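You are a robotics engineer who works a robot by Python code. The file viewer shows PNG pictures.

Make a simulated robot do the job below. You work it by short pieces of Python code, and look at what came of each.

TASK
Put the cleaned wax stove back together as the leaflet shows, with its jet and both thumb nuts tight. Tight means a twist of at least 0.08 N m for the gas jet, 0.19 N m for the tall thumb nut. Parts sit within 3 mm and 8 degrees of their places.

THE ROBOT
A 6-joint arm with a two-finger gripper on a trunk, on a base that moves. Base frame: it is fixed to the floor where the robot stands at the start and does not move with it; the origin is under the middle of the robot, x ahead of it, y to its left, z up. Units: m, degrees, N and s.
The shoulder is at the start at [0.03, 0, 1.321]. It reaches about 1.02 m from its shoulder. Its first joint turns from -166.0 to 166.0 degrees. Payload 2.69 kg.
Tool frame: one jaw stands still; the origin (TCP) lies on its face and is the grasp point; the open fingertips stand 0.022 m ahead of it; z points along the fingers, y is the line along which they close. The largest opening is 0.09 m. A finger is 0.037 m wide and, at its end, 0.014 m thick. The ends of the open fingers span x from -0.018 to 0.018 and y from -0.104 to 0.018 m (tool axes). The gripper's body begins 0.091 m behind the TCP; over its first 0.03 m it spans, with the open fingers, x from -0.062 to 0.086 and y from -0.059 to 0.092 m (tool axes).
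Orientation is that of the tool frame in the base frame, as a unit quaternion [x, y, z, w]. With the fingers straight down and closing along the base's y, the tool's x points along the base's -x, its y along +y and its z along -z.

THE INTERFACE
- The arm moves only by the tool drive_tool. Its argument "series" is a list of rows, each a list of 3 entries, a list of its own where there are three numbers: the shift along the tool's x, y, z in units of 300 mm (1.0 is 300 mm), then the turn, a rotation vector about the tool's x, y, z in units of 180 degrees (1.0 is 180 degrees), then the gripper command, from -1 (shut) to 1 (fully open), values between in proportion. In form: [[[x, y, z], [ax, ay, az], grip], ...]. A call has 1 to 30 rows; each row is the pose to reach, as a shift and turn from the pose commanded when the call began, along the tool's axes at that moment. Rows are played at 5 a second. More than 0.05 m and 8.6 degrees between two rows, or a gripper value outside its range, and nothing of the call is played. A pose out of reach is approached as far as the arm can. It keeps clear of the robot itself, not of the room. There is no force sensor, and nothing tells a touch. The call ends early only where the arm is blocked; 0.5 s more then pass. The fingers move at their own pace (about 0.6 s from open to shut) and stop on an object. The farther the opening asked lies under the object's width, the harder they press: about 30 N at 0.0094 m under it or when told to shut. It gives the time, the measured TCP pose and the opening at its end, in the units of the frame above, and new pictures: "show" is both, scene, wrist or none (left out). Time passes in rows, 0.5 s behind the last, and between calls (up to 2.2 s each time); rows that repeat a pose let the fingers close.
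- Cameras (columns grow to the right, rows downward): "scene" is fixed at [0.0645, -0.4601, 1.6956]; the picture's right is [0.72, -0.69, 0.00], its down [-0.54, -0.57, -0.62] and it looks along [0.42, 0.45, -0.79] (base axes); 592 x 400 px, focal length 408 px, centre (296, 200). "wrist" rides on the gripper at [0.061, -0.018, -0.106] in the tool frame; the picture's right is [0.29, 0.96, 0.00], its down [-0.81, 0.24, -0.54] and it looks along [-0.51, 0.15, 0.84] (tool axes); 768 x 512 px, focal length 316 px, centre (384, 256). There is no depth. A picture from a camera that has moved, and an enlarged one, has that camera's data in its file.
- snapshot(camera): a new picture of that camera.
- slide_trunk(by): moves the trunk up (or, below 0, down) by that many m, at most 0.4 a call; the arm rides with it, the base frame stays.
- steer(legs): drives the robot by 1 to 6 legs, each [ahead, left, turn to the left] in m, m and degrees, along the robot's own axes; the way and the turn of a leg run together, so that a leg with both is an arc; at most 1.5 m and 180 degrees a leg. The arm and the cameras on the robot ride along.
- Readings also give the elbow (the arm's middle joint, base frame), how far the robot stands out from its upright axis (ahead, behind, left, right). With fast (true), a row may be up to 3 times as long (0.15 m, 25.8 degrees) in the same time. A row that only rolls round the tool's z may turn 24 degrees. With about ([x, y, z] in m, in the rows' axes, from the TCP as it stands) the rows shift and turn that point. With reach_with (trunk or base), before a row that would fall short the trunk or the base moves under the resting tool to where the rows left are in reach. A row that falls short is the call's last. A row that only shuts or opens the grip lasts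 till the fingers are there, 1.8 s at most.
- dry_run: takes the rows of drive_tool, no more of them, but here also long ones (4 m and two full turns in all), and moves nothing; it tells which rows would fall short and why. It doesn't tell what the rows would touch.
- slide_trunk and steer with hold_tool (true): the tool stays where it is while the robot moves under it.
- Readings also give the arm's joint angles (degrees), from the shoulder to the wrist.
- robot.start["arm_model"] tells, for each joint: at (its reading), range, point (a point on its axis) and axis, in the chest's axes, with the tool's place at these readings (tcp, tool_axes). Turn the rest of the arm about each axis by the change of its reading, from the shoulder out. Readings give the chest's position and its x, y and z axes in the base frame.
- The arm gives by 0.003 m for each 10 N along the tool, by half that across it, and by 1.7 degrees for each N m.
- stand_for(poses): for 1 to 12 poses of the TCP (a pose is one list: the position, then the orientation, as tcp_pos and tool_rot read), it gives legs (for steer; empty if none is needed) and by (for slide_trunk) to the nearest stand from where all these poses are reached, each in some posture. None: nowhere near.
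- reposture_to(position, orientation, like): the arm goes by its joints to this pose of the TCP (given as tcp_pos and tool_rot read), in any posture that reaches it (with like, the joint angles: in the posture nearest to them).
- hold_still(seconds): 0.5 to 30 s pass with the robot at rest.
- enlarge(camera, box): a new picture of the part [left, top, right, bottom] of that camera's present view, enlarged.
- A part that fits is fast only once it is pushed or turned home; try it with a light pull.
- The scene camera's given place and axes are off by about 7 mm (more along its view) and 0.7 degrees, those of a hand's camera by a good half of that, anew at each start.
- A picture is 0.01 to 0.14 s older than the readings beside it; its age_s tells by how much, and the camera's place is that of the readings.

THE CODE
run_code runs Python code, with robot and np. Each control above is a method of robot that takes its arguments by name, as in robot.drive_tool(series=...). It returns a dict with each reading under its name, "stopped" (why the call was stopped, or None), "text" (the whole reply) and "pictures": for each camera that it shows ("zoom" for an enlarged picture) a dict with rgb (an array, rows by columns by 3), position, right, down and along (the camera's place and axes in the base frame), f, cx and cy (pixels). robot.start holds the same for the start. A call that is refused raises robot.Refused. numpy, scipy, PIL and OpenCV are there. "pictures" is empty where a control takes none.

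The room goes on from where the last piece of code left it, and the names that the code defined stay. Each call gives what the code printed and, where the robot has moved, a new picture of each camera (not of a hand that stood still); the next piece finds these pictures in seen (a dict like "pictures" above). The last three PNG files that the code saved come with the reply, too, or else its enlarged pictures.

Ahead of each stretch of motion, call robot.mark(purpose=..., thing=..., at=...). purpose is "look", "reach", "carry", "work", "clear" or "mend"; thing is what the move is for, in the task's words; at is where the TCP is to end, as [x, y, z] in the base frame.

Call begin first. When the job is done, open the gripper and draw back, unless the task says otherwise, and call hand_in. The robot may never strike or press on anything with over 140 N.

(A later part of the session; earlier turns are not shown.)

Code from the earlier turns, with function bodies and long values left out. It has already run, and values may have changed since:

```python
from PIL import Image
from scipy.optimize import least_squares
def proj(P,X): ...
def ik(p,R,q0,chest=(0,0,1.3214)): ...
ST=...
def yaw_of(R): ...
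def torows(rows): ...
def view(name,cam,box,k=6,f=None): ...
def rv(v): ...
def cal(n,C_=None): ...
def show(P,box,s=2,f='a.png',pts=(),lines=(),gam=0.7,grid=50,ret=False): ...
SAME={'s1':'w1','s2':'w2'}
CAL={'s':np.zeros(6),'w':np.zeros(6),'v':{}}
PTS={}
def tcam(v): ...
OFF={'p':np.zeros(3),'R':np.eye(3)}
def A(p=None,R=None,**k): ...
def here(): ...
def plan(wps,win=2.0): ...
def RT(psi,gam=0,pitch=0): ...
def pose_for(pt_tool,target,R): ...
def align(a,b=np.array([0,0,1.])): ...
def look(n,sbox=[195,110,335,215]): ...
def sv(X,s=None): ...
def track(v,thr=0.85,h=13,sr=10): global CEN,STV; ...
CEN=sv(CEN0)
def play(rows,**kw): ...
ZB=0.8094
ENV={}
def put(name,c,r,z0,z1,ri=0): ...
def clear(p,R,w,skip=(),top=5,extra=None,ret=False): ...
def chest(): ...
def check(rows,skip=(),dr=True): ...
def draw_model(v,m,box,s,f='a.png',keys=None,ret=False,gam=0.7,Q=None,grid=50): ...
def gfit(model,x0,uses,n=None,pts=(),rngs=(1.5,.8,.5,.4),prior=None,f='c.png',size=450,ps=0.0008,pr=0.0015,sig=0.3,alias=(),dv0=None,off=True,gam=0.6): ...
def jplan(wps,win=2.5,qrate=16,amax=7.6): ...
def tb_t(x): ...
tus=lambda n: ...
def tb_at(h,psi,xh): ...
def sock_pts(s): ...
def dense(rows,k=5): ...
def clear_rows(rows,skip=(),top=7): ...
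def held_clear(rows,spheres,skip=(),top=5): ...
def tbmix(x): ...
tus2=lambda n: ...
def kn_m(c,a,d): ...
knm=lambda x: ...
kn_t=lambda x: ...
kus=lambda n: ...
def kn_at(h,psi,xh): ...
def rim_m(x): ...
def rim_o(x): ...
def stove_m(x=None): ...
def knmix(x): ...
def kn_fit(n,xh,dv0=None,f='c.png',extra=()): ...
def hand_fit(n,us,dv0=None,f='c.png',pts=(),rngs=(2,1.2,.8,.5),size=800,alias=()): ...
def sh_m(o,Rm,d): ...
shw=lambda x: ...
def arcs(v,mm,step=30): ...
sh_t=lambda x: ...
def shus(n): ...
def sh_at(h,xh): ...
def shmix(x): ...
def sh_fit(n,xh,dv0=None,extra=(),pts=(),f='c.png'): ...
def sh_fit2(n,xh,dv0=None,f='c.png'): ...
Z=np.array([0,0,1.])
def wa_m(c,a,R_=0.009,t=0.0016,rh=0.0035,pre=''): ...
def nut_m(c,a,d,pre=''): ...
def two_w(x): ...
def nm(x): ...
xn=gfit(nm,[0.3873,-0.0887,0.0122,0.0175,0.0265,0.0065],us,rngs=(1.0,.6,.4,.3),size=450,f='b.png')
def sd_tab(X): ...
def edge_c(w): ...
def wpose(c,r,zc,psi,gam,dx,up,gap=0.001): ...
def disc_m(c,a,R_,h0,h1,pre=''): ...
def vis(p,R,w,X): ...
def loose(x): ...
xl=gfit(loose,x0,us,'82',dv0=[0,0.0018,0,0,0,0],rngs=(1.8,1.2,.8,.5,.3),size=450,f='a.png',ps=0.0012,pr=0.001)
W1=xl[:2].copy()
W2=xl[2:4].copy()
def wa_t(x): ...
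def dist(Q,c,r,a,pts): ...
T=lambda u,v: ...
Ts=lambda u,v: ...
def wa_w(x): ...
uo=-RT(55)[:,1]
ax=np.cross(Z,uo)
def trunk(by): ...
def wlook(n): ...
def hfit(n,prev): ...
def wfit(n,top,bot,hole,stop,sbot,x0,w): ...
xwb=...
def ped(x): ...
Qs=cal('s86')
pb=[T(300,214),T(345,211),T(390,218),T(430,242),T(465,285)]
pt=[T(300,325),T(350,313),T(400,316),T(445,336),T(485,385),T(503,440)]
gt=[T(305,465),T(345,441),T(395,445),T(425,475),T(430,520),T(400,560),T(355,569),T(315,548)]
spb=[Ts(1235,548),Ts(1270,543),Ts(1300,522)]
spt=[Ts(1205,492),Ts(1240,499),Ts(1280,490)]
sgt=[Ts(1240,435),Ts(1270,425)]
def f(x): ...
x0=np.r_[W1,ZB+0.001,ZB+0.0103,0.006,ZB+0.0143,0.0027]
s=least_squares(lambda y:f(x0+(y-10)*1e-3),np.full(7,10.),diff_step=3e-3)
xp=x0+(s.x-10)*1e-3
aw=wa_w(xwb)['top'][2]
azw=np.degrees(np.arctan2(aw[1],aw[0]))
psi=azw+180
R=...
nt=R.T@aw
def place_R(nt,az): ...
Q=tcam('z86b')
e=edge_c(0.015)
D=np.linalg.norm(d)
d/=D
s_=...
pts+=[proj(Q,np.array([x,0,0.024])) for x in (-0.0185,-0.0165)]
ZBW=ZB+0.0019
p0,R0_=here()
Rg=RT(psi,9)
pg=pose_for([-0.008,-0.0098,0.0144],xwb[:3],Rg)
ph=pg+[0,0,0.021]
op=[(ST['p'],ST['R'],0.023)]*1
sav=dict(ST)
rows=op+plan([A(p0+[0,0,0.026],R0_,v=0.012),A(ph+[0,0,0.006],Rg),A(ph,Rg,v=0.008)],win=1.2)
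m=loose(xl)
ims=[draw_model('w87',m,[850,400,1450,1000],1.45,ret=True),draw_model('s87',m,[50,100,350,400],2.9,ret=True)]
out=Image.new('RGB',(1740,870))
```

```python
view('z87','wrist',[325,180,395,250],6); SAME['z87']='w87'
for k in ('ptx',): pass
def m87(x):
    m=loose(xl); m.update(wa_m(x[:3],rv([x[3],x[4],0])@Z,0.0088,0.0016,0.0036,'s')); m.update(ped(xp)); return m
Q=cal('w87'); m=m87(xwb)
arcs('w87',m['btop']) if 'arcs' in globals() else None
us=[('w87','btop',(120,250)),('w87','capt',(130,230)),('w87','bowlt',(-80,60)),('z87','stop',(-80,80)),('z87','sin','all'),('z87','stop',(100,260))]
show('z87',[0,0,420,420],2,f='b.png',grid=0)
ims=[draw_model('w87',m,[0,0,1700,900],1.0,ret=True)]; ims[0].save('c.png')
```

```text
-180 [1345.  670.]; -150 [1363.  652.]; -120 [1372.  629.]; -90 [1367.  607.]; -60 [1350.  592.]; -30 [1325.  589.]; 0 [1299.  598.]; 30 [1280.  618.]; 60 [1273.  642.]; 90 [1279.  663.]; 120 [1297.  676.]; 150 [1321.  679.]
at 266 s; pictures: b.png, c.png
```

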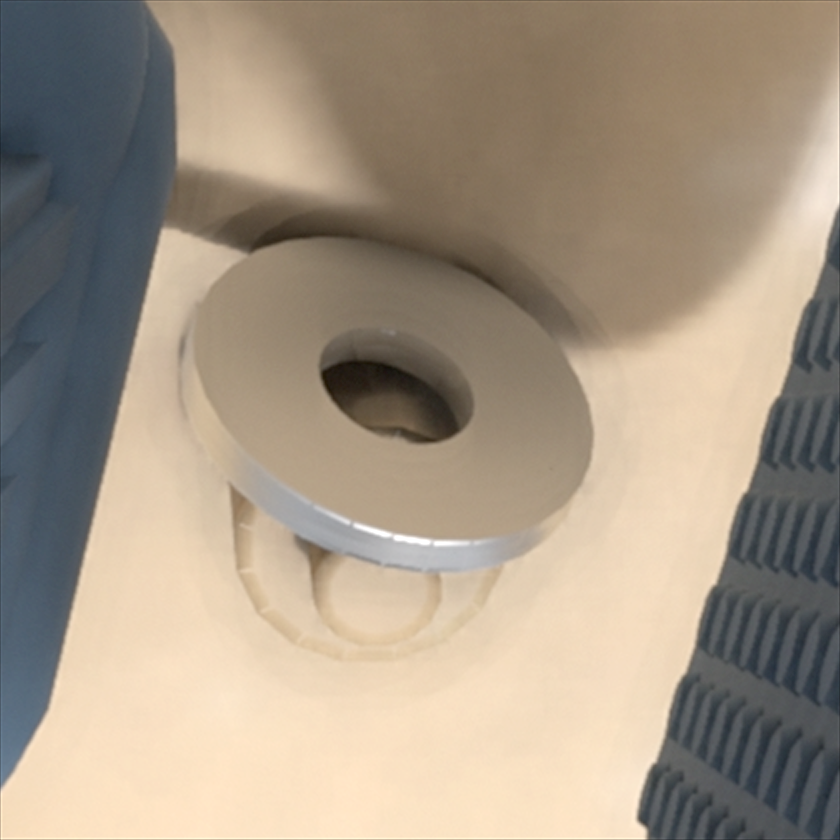

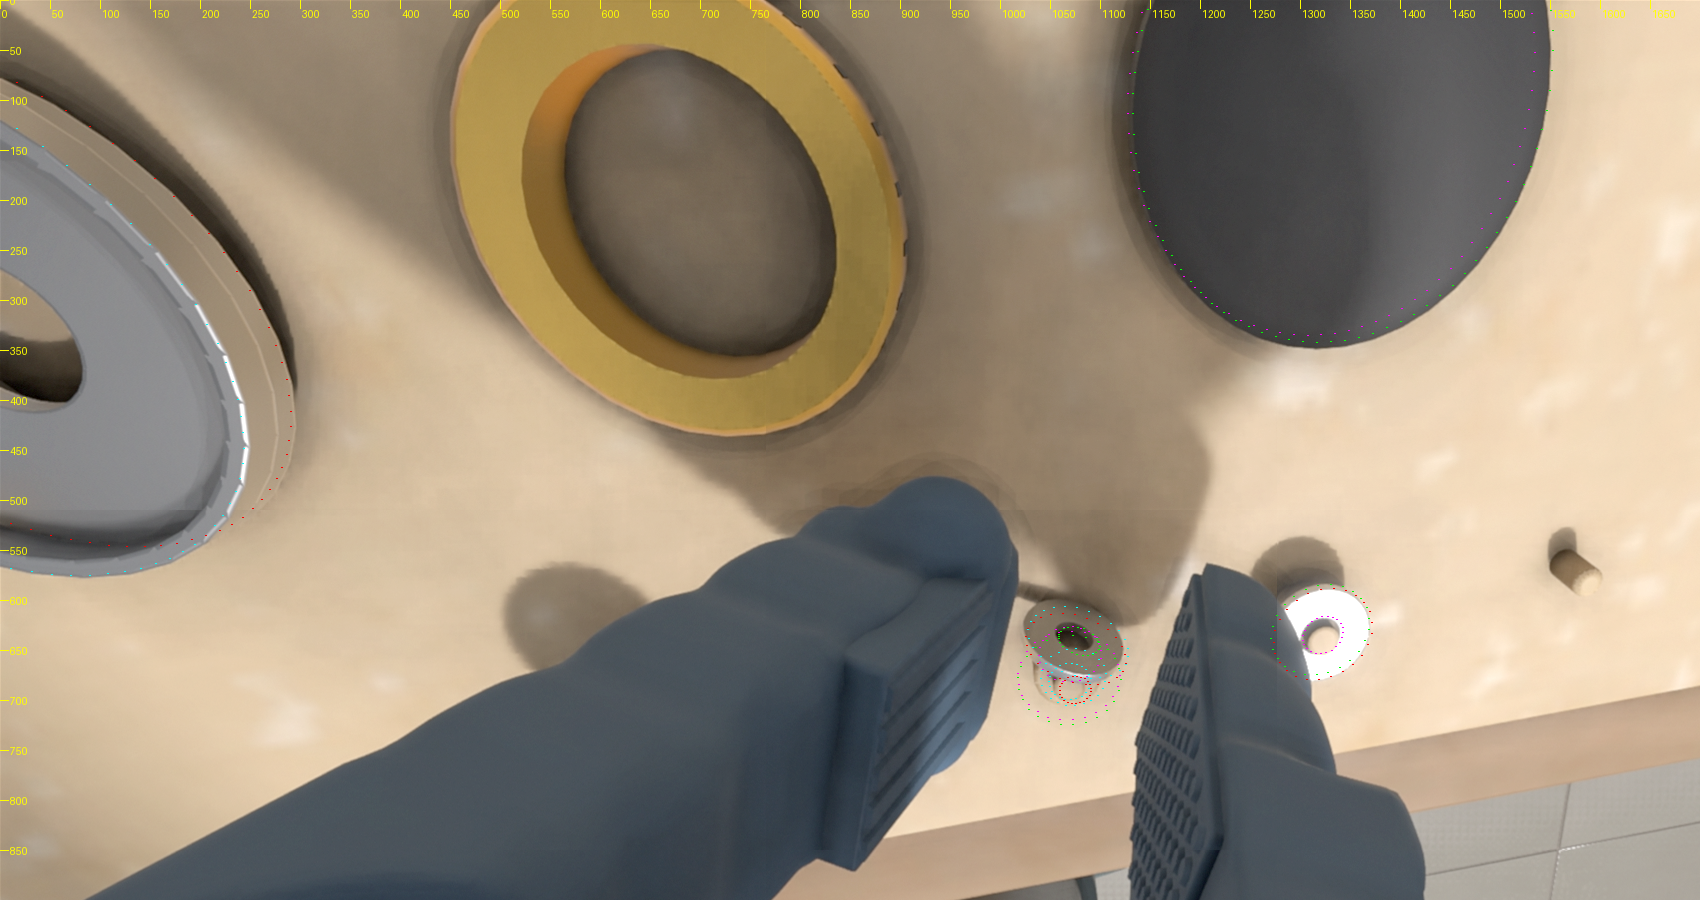

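```python
us=[('w87','btop',(150,330)),('w87','capt',(110,250)),('w87','bowlb',(-20,40)),('w87','bowlt',(80,110)),('z87','pt',(140,220)),('z87','gt',(100,260))]
gfit(lambda x:m87(xwb),[0.],us,'87',dv0=CAL['v']['w87'],alias=['z87'],rngs=(1.2,.8,.5,.3),f='b.png',size=700,ps=0.0012,pr=0.001,prior=lambda x:x)
Q=cal('z87')
top=[T(*p) for p in [(335,237),(270,248),(220,280),(197,325),(200,375),(235,435),(295,492),(370,528),(440,542),(510,535),(565,500),(592,440),(583,385),(545,328),(480,280),(410,250)]]
bot=[T(*p) for p in [(185,400),(232,485),(300,535),(370,562),(440,572),(505,562)]]
hole=[T(*p) for p in [(370,328),(335,337),(319,365),(335,402),(380,434),(425,443),(462,430),(474,400),(455,362),(415,337)]]
def lowz(x):
    a=rv([x[3],x[4],0])@Z; return x[2]-0.0088*np.sqrt(1-a[2]**2)-0.0008*abs(a[2])
def f(x):
    m=wa_w(x); return np.r_[dist(Q,*m['top'],top),dist(Q,*m['bot'],bot),dist(Q,*m['in'],hole),(lowz(x)-ZBW)/0.0003]
sc=np.array([1e-3]*3+[0.05]*2)
s=least_squares(lambda y:f(xwb+(y-10)*sc),np.full(5,10.),diff_step=3e-3); xwc=xwb+(s.x-10)*sc
aw=wa_w(xwc)['top'][2]; print(xwc.round(4),s.cost,'tilt %.1f az %.1f low %.1f'%(np.degrees(np.arccos(aw[2])),np.degrees(np.arctan2(aw[1],aw[0])),(lowz(xwc)-ZB)*1e3),'u %.1f v %.1f'%((xwc[:2]-W1)@uo[:2]*1e3,(xwc[:2]-W1)@ax[:2]*1e3))
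draw_model('z87',{**wa_w(xwc),**ped(xp)},[0,0,420,420],2,f='a.png',grid=0)
p,R=cal('w87')['tool']; print(R.T@(xwc[:3]-p),R.T@aw)
```

```text
fit [0.] res 0.073 dv [0.64 0.58 1.45] [0.03 0.01 0.12]
OFF [ 1.19 -0.46  2.23] [ 0.05 -0.23  0.39]
[ 0.3776 -0.1625  0.8197  0.7209  1.0452] 46.51006978670191 tilt 72.7 az -34.6 low 1.7 u 7.2 v 1.0
[-0.0071 -0.0135  0.0356] [ 0.9549  0.083  -0.285 ]
at 266 s; pictures: b.png, a.png
```

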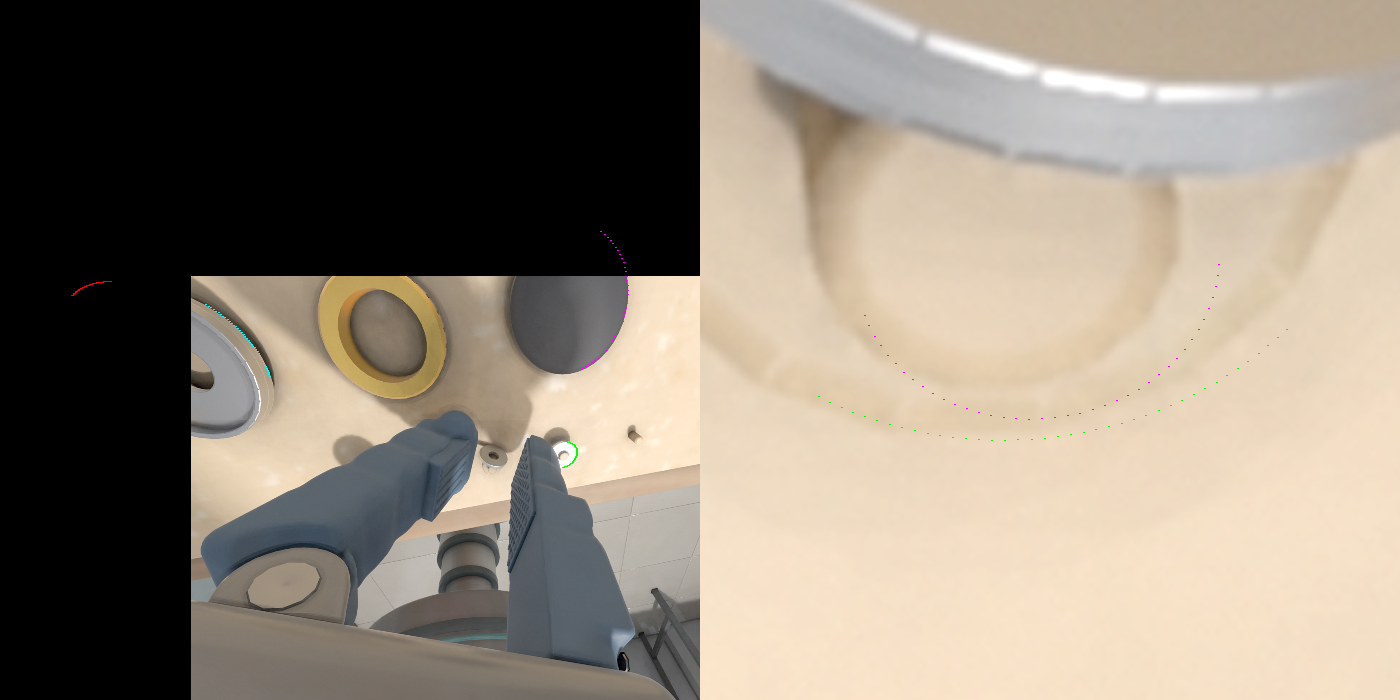

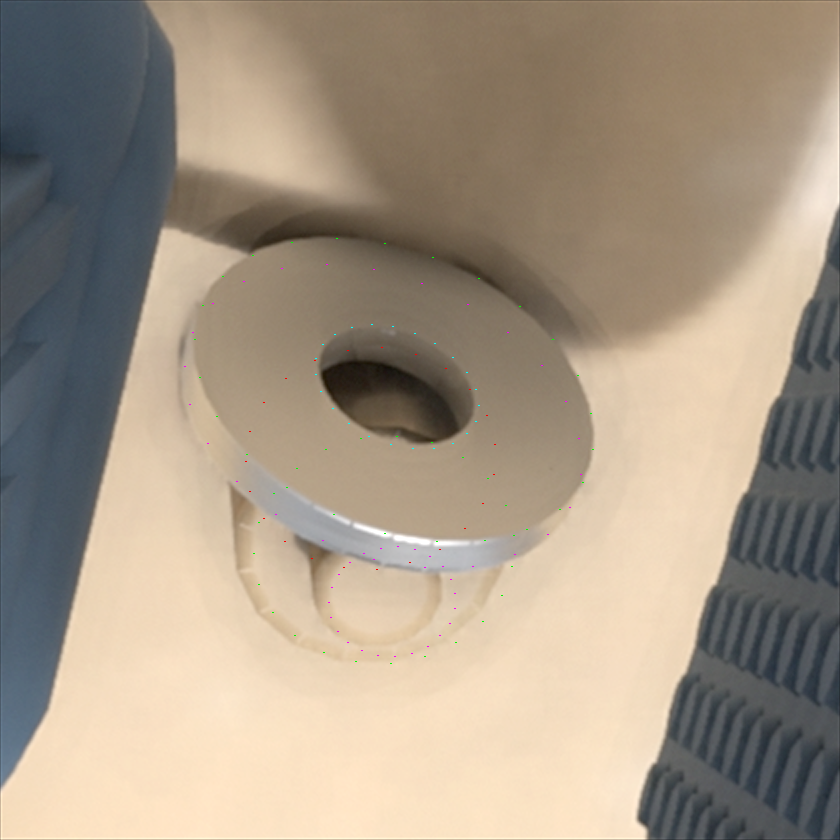

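```python
xwb=xwc.copy()
from scipy.optimize import brentq
psi=brentq(lambda s:(RT(s,8.5).T@aw)[1],130,160); Rg=RT(psi,8.5); print(psi)
pg=pose_for([-0.0078,-0.0100,0.0146],xwc[:3],Rg); print(pg-here()[0])
rows=plan([A(pg+RT(psi)[:,1]*0.0005+[0,0,0.012],Rg,v=0.008),A(pg,Rg,v=0.005)],win=1.0)
check(rows); play(rows)
view('w88','wrist',[0,0,768,512],3); view('z88','wrist',[325,195,405,275],6); SAME['z88']='w88'
us=[('w88','capt',(110,250)),('w88','bowlb',(-20,30)),('w88','btop',(190,300))]
CAL['v']['z88']=CAL['v']['w88']=CAL['v']['w87']
m=m87(xwc)
ims=[draw_model('w88',m,[0,0,1700,900],0.9,ret=True)]; ims[0].save('c.png')
draw_model('z88',{**wa_w(xwc),**ped(xp)},[0,0,480,480],1.75,f='a.png',grid=0)
```

```text
142.7462187477976
[-0.0003 -0.0007 -0.0214]
5 rows; q min [  21.   41.    0.  129.  -41.   13. -128.] max [  21.   44.    0.  130.  -38.   14. -123.] end [  21.   44.    0.  129.  -41.   13. -123.] max step [0. 1. 0. 0. 1. 0. 1.] err 0.0
path: sw/fixed 0.9 @4.8  board/tip 2.2 @5.0  ped1/fixed 2.4 @5.0  pg1/fixed 5.0 @5.0  crown/back 5.3 @5.0  w2/fixed 8.3 @5.0  ped2/fixed 11.5 @4.6
every row is in reach
t 266.8 tcp [ 0.3789 -0.1739  0.8336] yaw 142.7 open 0.0229 | meas-cmd mm [ 0.9 -1.   0.2] deg [-0.02 -0.17  0.34] q [21.6, 43.9, 0.0, 129.2, -42.5, 12.2, -122.2]
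at 267 s; pictures: scene, wrist, c.png, a.png
```

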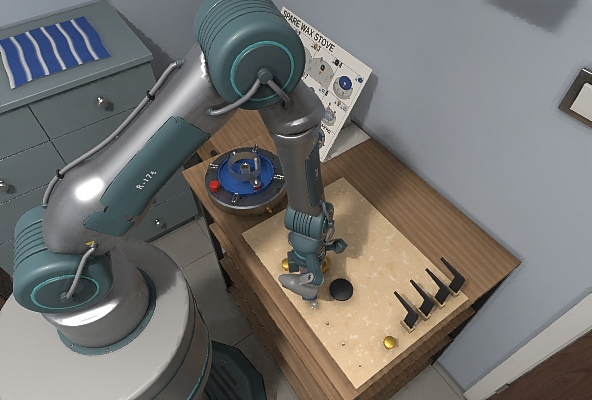

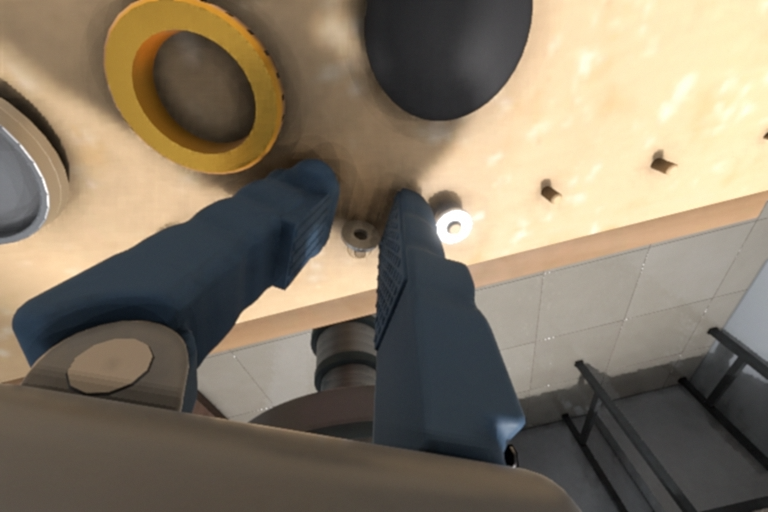

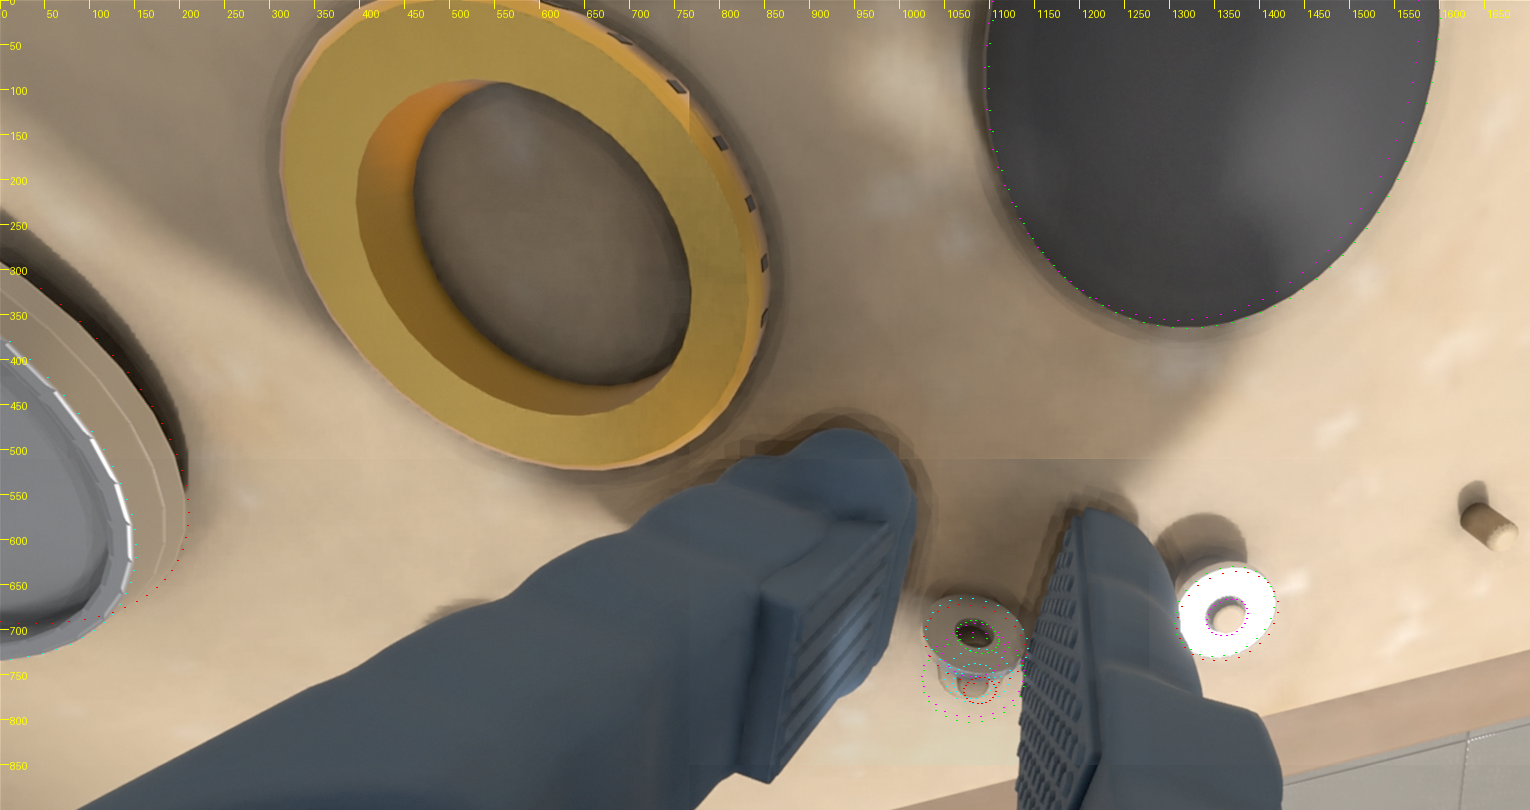

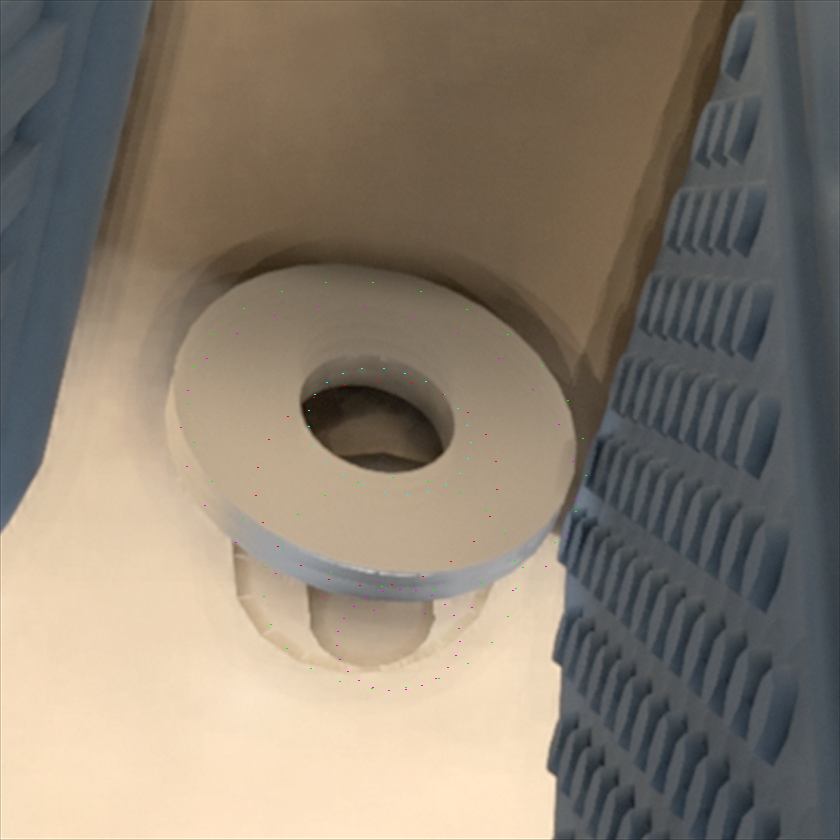

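```python
us=[('w88','capt',(110,250)),('w88','bowlb',(-20,20)),('w88','btop',(150,300)),('z88','stop',(100,260)),('z88','sin','all'),('z88','sbot',(-50,50))]
def m88(x):
    m=loose(xl); m.update(wa_m(xwc[:3],aw,0.0088,0.0016,0.0034,'s')); return m
gfit(m88,[0.],us,'88',dv0=np.array(CAL['v']['w87'])+np.r_[-RT(psi)[:,0]*0.0008,0,0,0],alias=['z88'],rngs=(1.0,.7,.5,.3),f='b.png',size=700,ps=0.0012,pr=0.001,prior=lambda x:x)
p,R=cal('w88')['tool']; print((R.T@(xwc[:3]-p)*1000).round(2),(R.T@aw).round(3)); clear(p,R,0.023)
```

```text
fit [0.] res 0.061 dv [-0.2   0.4   1.61] [0.01 0.03 0.02]
OFF [ 0.64 -0.41  1.82] [ 0.01 -0.21  0.31]
[ -7.35 -10.22  14.14] [ 0.954 -0.001 -0.3  ]
sw/fixed 1.1  board/tip 1.8  ped1/fixed 2.8  pg1/fixed 5.3  crown/back 5.6
at 267 s; pictures: b.png
```

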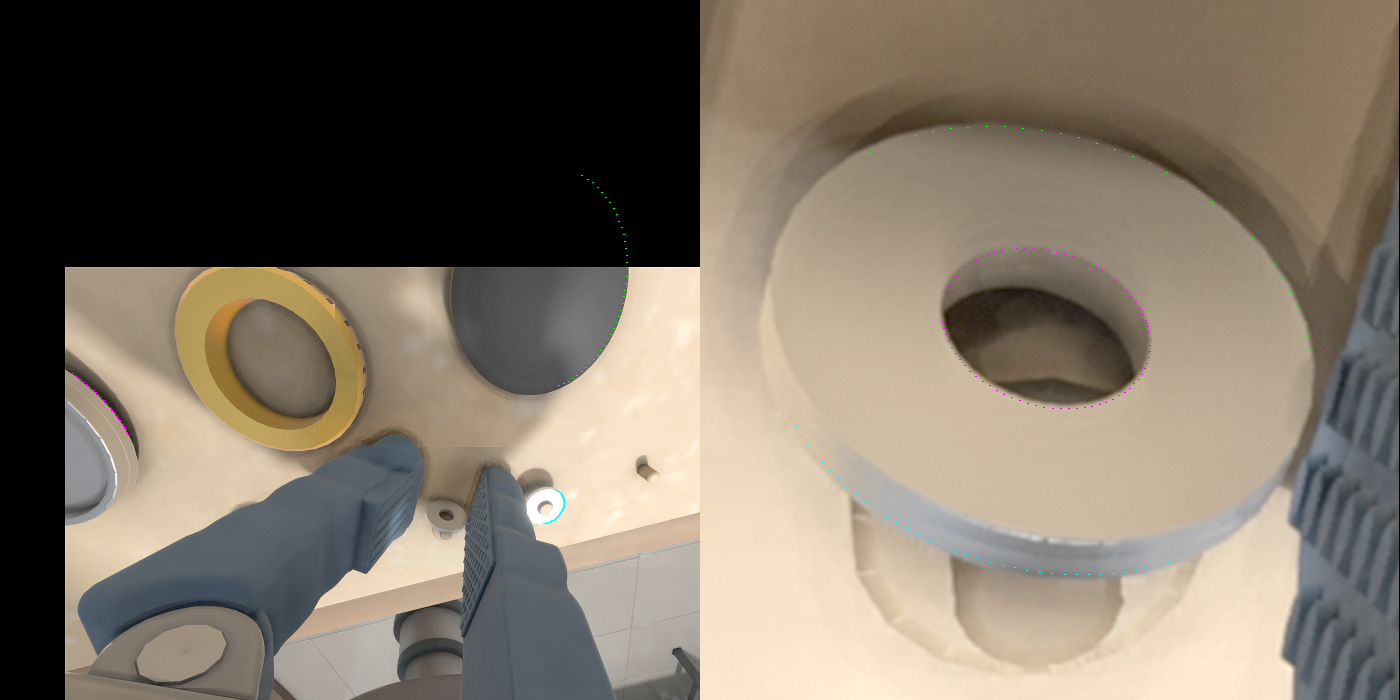

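```python
p1=ST['p']-RT(psi)[:,1]*0.0010
play([(p1,ST['R'],0.0190),(p1,ST['R'],0.0190)])
def zl(n,prev,fit=True):
    view('w'+n,'wrist',[0,0,768,512],3); view('z'+n,'wrist',[325,195,405,275],6); SAME['z'+n]='w'+n
    CAL['v']['z'+n]=CAL['v']['w'+n]=CAL['v']['w'+prev]
zl('89','88')
XT=np.r_[R.T@(xwc[:3]-p),0,0]; NT0=R.T@aw
def wa_h(x): return wa_m(x[:3],rv([0,x[3],x[4]])@NT0,0.0088,0.0016,0.0034)
def wfit_h(n,x0,f='a.png',zs=0.0005,rngs=(1.2,.8,.5,.3)):
    z0=x0[2]
    x=gfit(wa_h,x0,[('t:z'+n,'top',(100,260)),('t:z'+n,'in','all'),('t:z'+n,'bot',(-50,50)),('t:z'+n,'top',(-50,50))],rngs=rngs,f=f,size=800,prior=lambda x:(x[2]-z0)/zs*3)
    print('centre',(x[:3]*1000).round(2),'normal',wa_h(x)['top'][2].round(3)); return x
xt=wfit_h('89',XT+[0,0.0007,0,0,0])
```

```text
t 267.3 tcp [ 0.3791 -0.1732  0.8346] yaw 142.8 open 0.0198 | meas-cmd mm [ 0.5 -1.1  1.2] deg [ 0.02 -0.05  0.44] q [21.5, 43.9, 0.0, 129.0, -41.7, 12.4, -123.0] 
fit [-0.0075 -0.0092  0.0141  0.0149  0.008 ] res 0.048
centre [-7.54 -9.18 14.13] normal [ 0.949  0.007 -0.314]
at 267 s; pictures: scene, wrist, a.png
```

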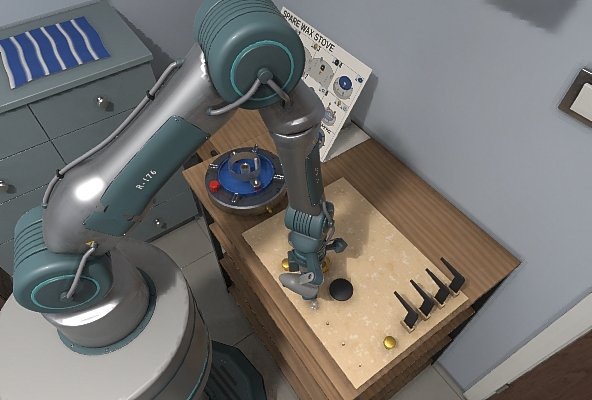

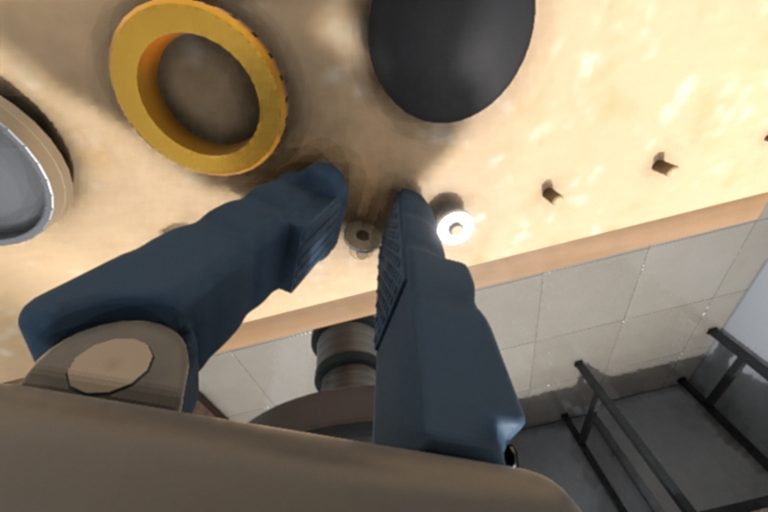

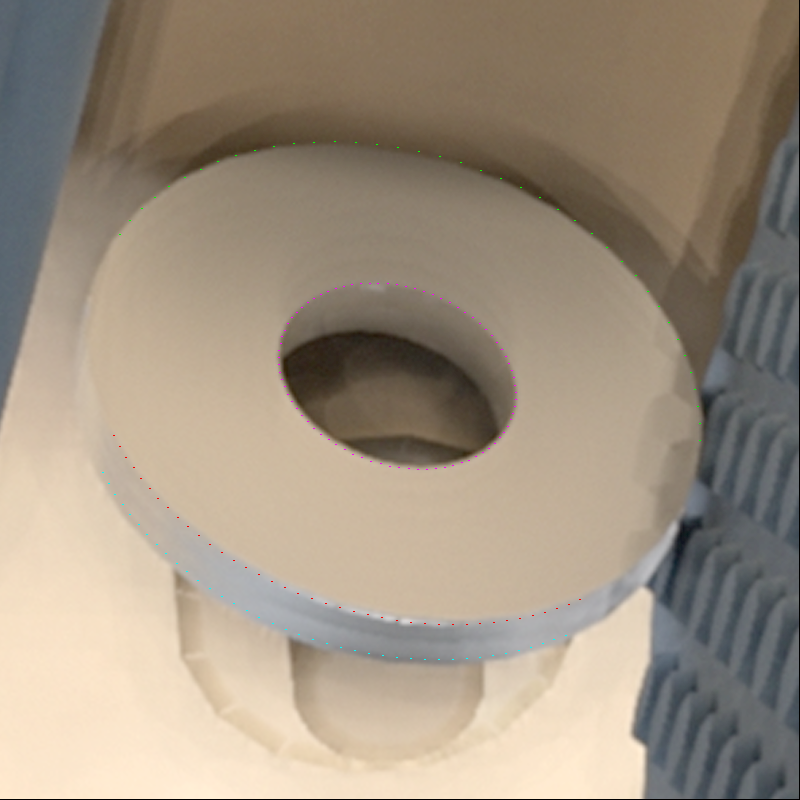

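```python
play([(ST['p'],ST['R'],0.0142)]*2)
zl('90','89'); xt=wfit_h('90',xt+[0,0.0005,0,0,0])
show('z90',[0,0,480,480],1.75,f='b.png',grid=0)
```

```text
t 268.1 tcp [ 0.3795 -0.1734  0.8345] yaw 142.6 open 0.016 | meas-cmd mm [ 0.9 -1.3  1.1] deg [ 0.12 -0.1   0.22] q [21.5, 44.0, 0.0, 128.9, -41.1, 12.5, -123.6] 
fit [-0.0075 -0.0088  0.0141  0.0195  0.0046] res 0.040
centre [-7.53 -8.82 14.12] normal [ 0.948  0.003 -0.318]
at 268 s; pictures: scene, wrist, a.png, b.png
```

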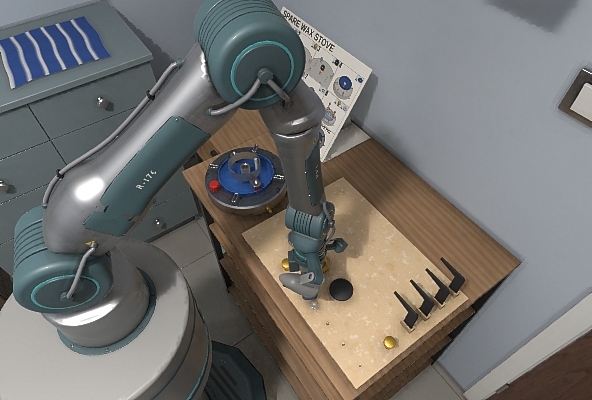

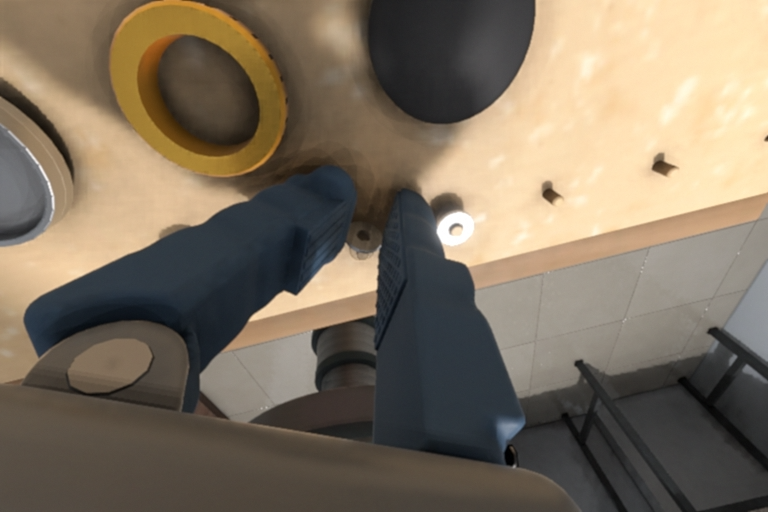

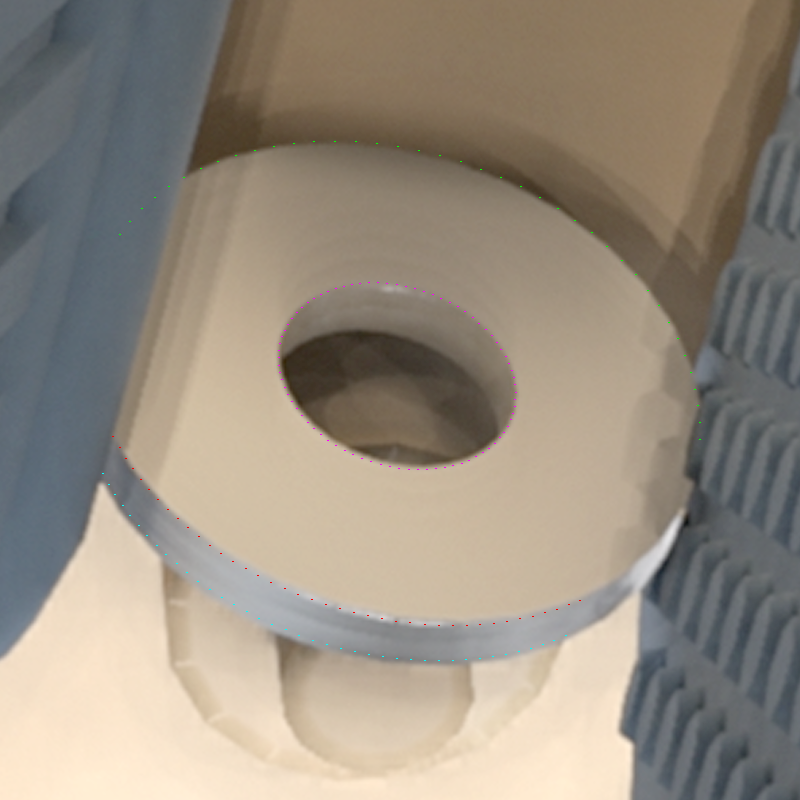

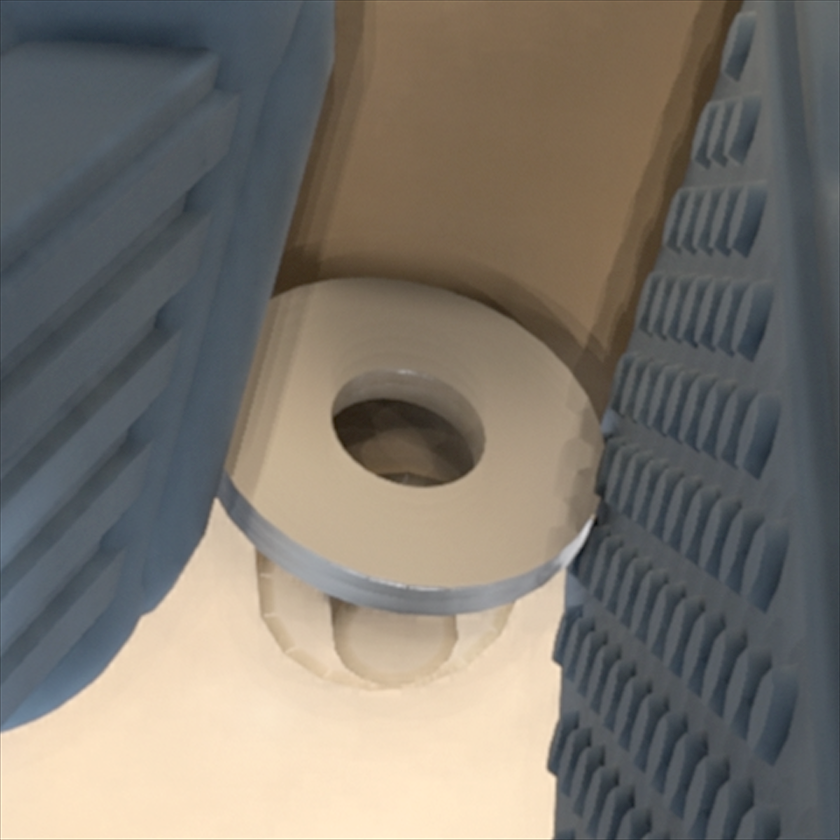

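```python
xt0=xt.copy()
rows=plan([dict(p=ST['p']+uo*0.002+[0,0,0.004],v=0.0025)],win=1.0)
play(rows)
zl('91','90')
def wfit_h(n,x0,f='a.png',zs=0.002,rngs=(1.2,.8,.5,.3),us=None):
    z0=x0[2]; v='t:z'+n
    x=gfit(wa_h,x0,us or [(v,'top',(120,240)),(v,'in','all'),(v,'bot',(-45,45)),(v,'top',(-45,45))],rngs=rngs,f=f,size=800,prior=lambda x:(x[2]-z0)/zs*3)
    print('centre',(x[:3]*1000).round(2),'normal',wa_h(x)['top'][2].round(3)); return x
xt0=wfit_h('90',xt0,f=None); xt=wfit_h('91',xt0)
```

```text
t 269.1 tcp [ 0.38   -0.1751  0.8373] yaw 142.6 open 0.016 | meas-cmd mm [-0.2 -1.8 -0.1] deg [ 0.12 -0.1   0.22] q [21.7, 43.4, 0.0, 128.9, -39.4, 12.9, -125.5] 
fit [-0.0074 -0.0088  0.014   0.0179  0.0049] res 0.040
centre [-7.44 -8.83 13.95] normal [ 0.948  0.004 -0.317]
fit [-0.0074 -0.0088  0.0138  0.0174  0.007 ] res 0.034
centre [-7.36 -8.83 13.77] normal [ 0.949  0.006 -0.316]
at 269 s; pictures: scene, wrist, a.png
```

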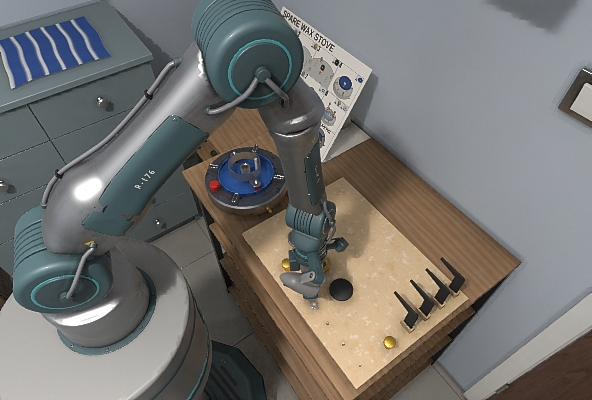

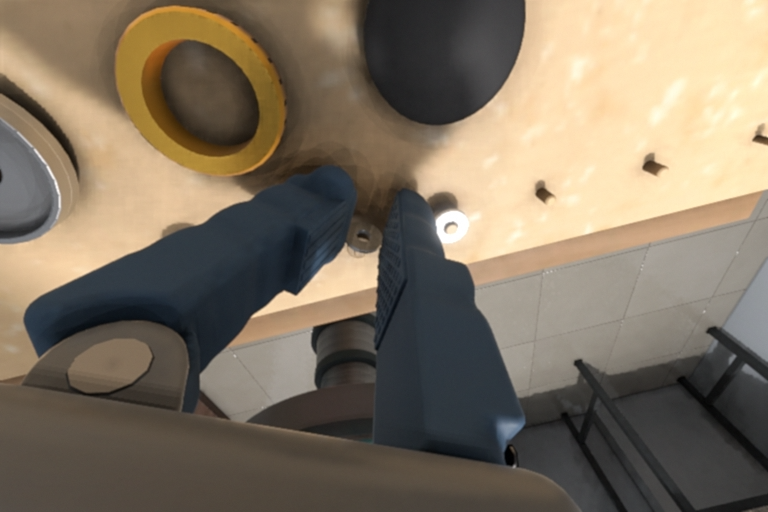

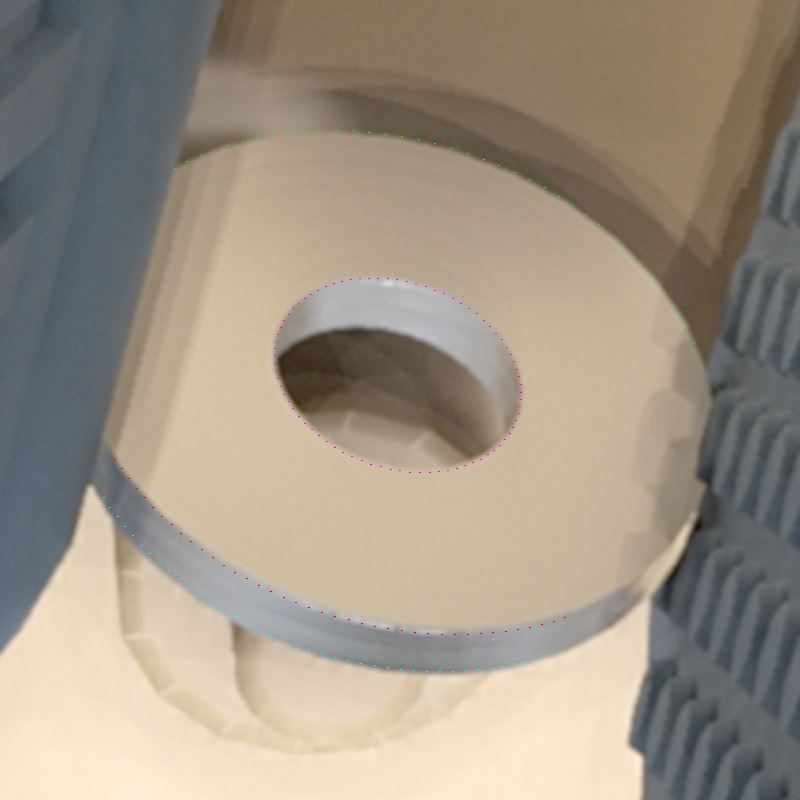

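```python
xt[2]=0.0139
def wa_at(stud,h,az,xt):
    Rp=place_R(wa_h(xt)['top'][2],az); return pose_for(xt[:3],np.r_[sv(PTS[stud])[:2],CEN[2]+h],Rp),Rp
for az in (35,45,55,65,79,90,100):
    pp,Rp=wa_at('studR',0.0385,az,xt); a=A(pp,Rp); q,e=ik(a['p'],a['R'],[15,62,0,117,86,76,-2],chest())
    c=sv(PTS['studR']); print(az,q.round(0),vis(pp+[0,0,0.007],Rp,0.016,[c,c+[0,0,0.006]]),end=' '); clear(pp,Rp,0.02,top=6,skip=('studR',))
```

```text
35 [  3.  62.   0. 143. 145.  91. -15.] ['fixed -1', 'fixed -2'] ring/tip -1.9  tabs/fixed 0.5  spR/fixed 3.6  trayw/fixed 15.0  trayf/tip 23.7  sock2/back 23.9
45 [  9.  61.   0. 139. 130.  83. -16.] ['fixed 2', 'fixed 3'] tabs/fixed 0.5  ring/tip 1.6  spR/fixed 3.6  trayw/fixed 15.4  sock2/back 22.6  trayf/tip 23.7
55 [ 12.  60.   0. 134. 116.  77. -13.] ['cam -13', 'cam -14'] tabs/fixed 0.5  spR/fixed 3.6  ring/tip 5.3  trayw/tip 16.0  sock2/back 22.4  trayf/tip 23.7
65 [ 14.  59.   0. 128. 103.  73.  -7.] ['cam -19', 'cam -21'] tabs/fixed 0.5  spR/fixed 3.6  ring/edge 8.8  trayw/tip 14.6  sock2/back 23.2  trayf/tip 23.7
79 [ 14.  60.   0. 119.  86.  71.   2.] ['cam 4', 'cam 3'] tabs/fixed 0.5  spR/fixed 3.6  ring/fixed 7.3  trayw/tip 13.7  trayf/tip 23.7  sock2/bump 24.5
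90 [ 13.  61.   0. 111.  74.  73.   8.] ['mpad -1', 'mpad 1'] tabs/fixed 0.5  spR/fixed 3.6  ring/fixed 5.4  trayw/tip 13.7  trayf/tip 23.7  stove/tip 25.7
100 [ 12.  63.   0. 104.  65.  77.  13.] ['mid -1', 'mpad -1'] tabs/fixed 0.5  ring/fixed 3.0  spR/fixed 3.6  trayw/tip 13.9  trayf/tip 23.8  stove/tip 25.7
at 269 s; pictures: none, as the robot has not moved
```

```python
ENV.pop('sw',None)
p0,R0_=here()
pp,Rp=wa_at('studR',0.049,79,xt)
wps=[A(p0+uo*0.001+[0,0,0.03],R0_,v=0.015,q=ST['last']['joint angles']),
     dict(p=np.array([0.41,-0.05,0.95]),wq=[15,35,-70]),
     A(pp+[-0.002,-0.01,0.035],Rp,q=[14,58,0,119,86,71,2]),A(pp,Rp,v=0.014,q=[14,60,0,119,86,71,2])]
rows=jplan(wps,win=2.2)
check(rows)
```

```text
41 rows, max turn 7.5 q min [  13.   29.    0.  119.  -38.   14. -131.] max [ 21.  58.   0. 130.  86.  72.   4.] end [ 14.  58.   0. 119.  86.  72.   2.]
41 rows; q min [  13.   29.    0.  119.  -38.   14. -131.] max [ 21.  58.   0. 130.  86.  72.   4.] end [ 14.  58.   0. 119.  86.  72.   2.] max step [1. 2. 0. 1. 4. 2. 5.] err 0.0
path: ped1/fixed 2.2 @0.2  pg1/fixed 5.0 @0.2  studR/fixed 5.4 @40.8  board/fixed 7.9 @0.2  w2/fixed 9.8 @0.2  ring/fixed 10.5 @41.0  tabs/fixed 11.0 @41.0
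would fall short: row 22, 23, 24, 25, 26, 27, 28, 29, 30 (row 22: joint 6 at its end (1 is at the shoulder); short by 0.002 m and 129.0 degrees; another posture of the arm reaches the last pose; with reach_with the robot looks for a place from which the rows are in reach)
at 269 s; pictures: scene, wrist
```

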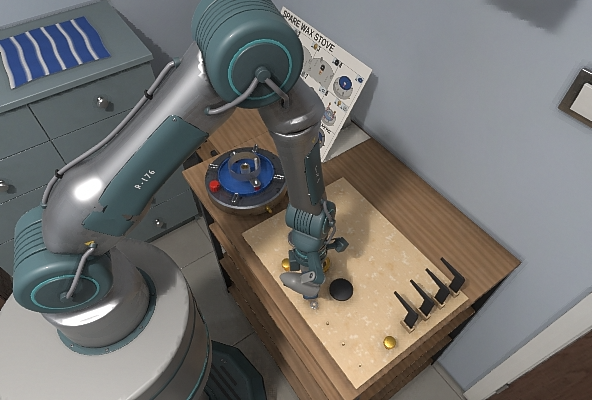

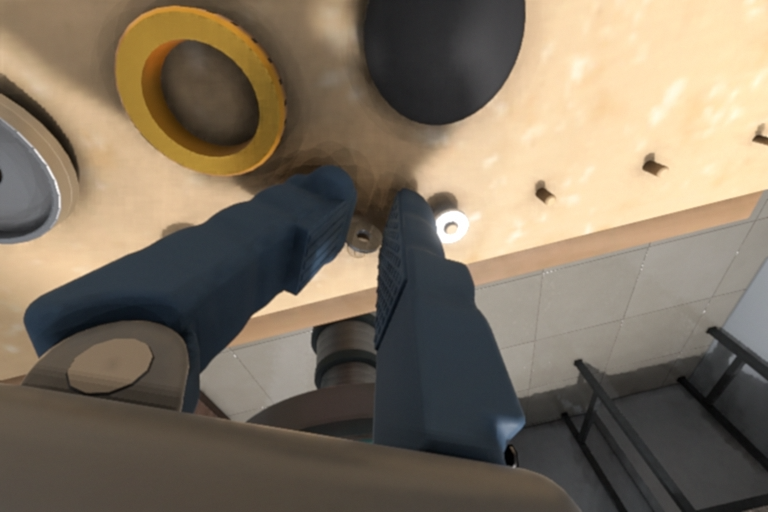

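```python
robot.mark(purpose='carry',thing='washer',at=list(map(float,wa_at('studR',0.038,79,xt)[0])))
for part in (rows[:21],rows[21:]):
    t=robot.dry_run(series=torows(part))['text']; print(t); assert 'every row' in t
    play(part)
look('92'); view('z92','wrist',[325,195,405,275],6); SAME['z92']='w92'; track('s92')
CAL['v']['z92']=CAL['v']['w92']=np.array([0,0.001,0.0005,0,0,0])
xt1=wfit_h('92',xt,f='b.png')
m=stove_m([0.]); print(m.keys())
ims=[draw_model('w92',m,[700,100,1600,1000],0.95,ret=True),draw_model('s92',m,[250,280,500,530],3.4,ret=True)]
out=Image.new('RGB',(1710,855)); out.paste(ims[0],(0,0)); out.paste(ims[1],(855,0)); out.save('a.png')
```

```text
every row is in reach
t 273.8 tcp [ 0.4236 -0.0206  0.9481] yaw 16.4 open 0.016 | meas-cmd mm [-0.9 -1.7  0.8] deg [ 0.1  -0.14  0.21] q [14.3, 32.5, 0.0, 123.5, 28.9, 42.1, -55.7] 
every row is in reach
t 278.0 tcp [0.4847 0.1149 0.9023] yaw -101.2 open 0.016 | meas-cmd mm [-0.3 -1.4  1.1] deg [ 0.08  0.09 -0.01] q [14.6, 58.3, 0.0, 119.3, 86.0, 71.7, 2.2] 
stove shift mm [ -8.55 -21.47] turn deg -3.14 17 feat, res 0.16
fit [-0.0073 -0.0089  0.0137  0.0069  0.0045] res 0.030
centre [-7.34 -8.87 13.72] normal [ 0.952  0.003 -0.307]
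dict_keys(['studL', 'studLt', 'studLlo', 'studLhi', 'studR', 'studRt', 'studRlo', 'studRhi', 'valve', 'pin', 'collar', 'jet', 'ttop', 'ttopi', 'r1', 'r2', 'tbtop', 'tbch', 'tbin', 'tbbot', 'tbchb', 'tbinb', 'tbside', 'fl'])
at 278 s; pictures: scene, wrist, b.png, a.png
```

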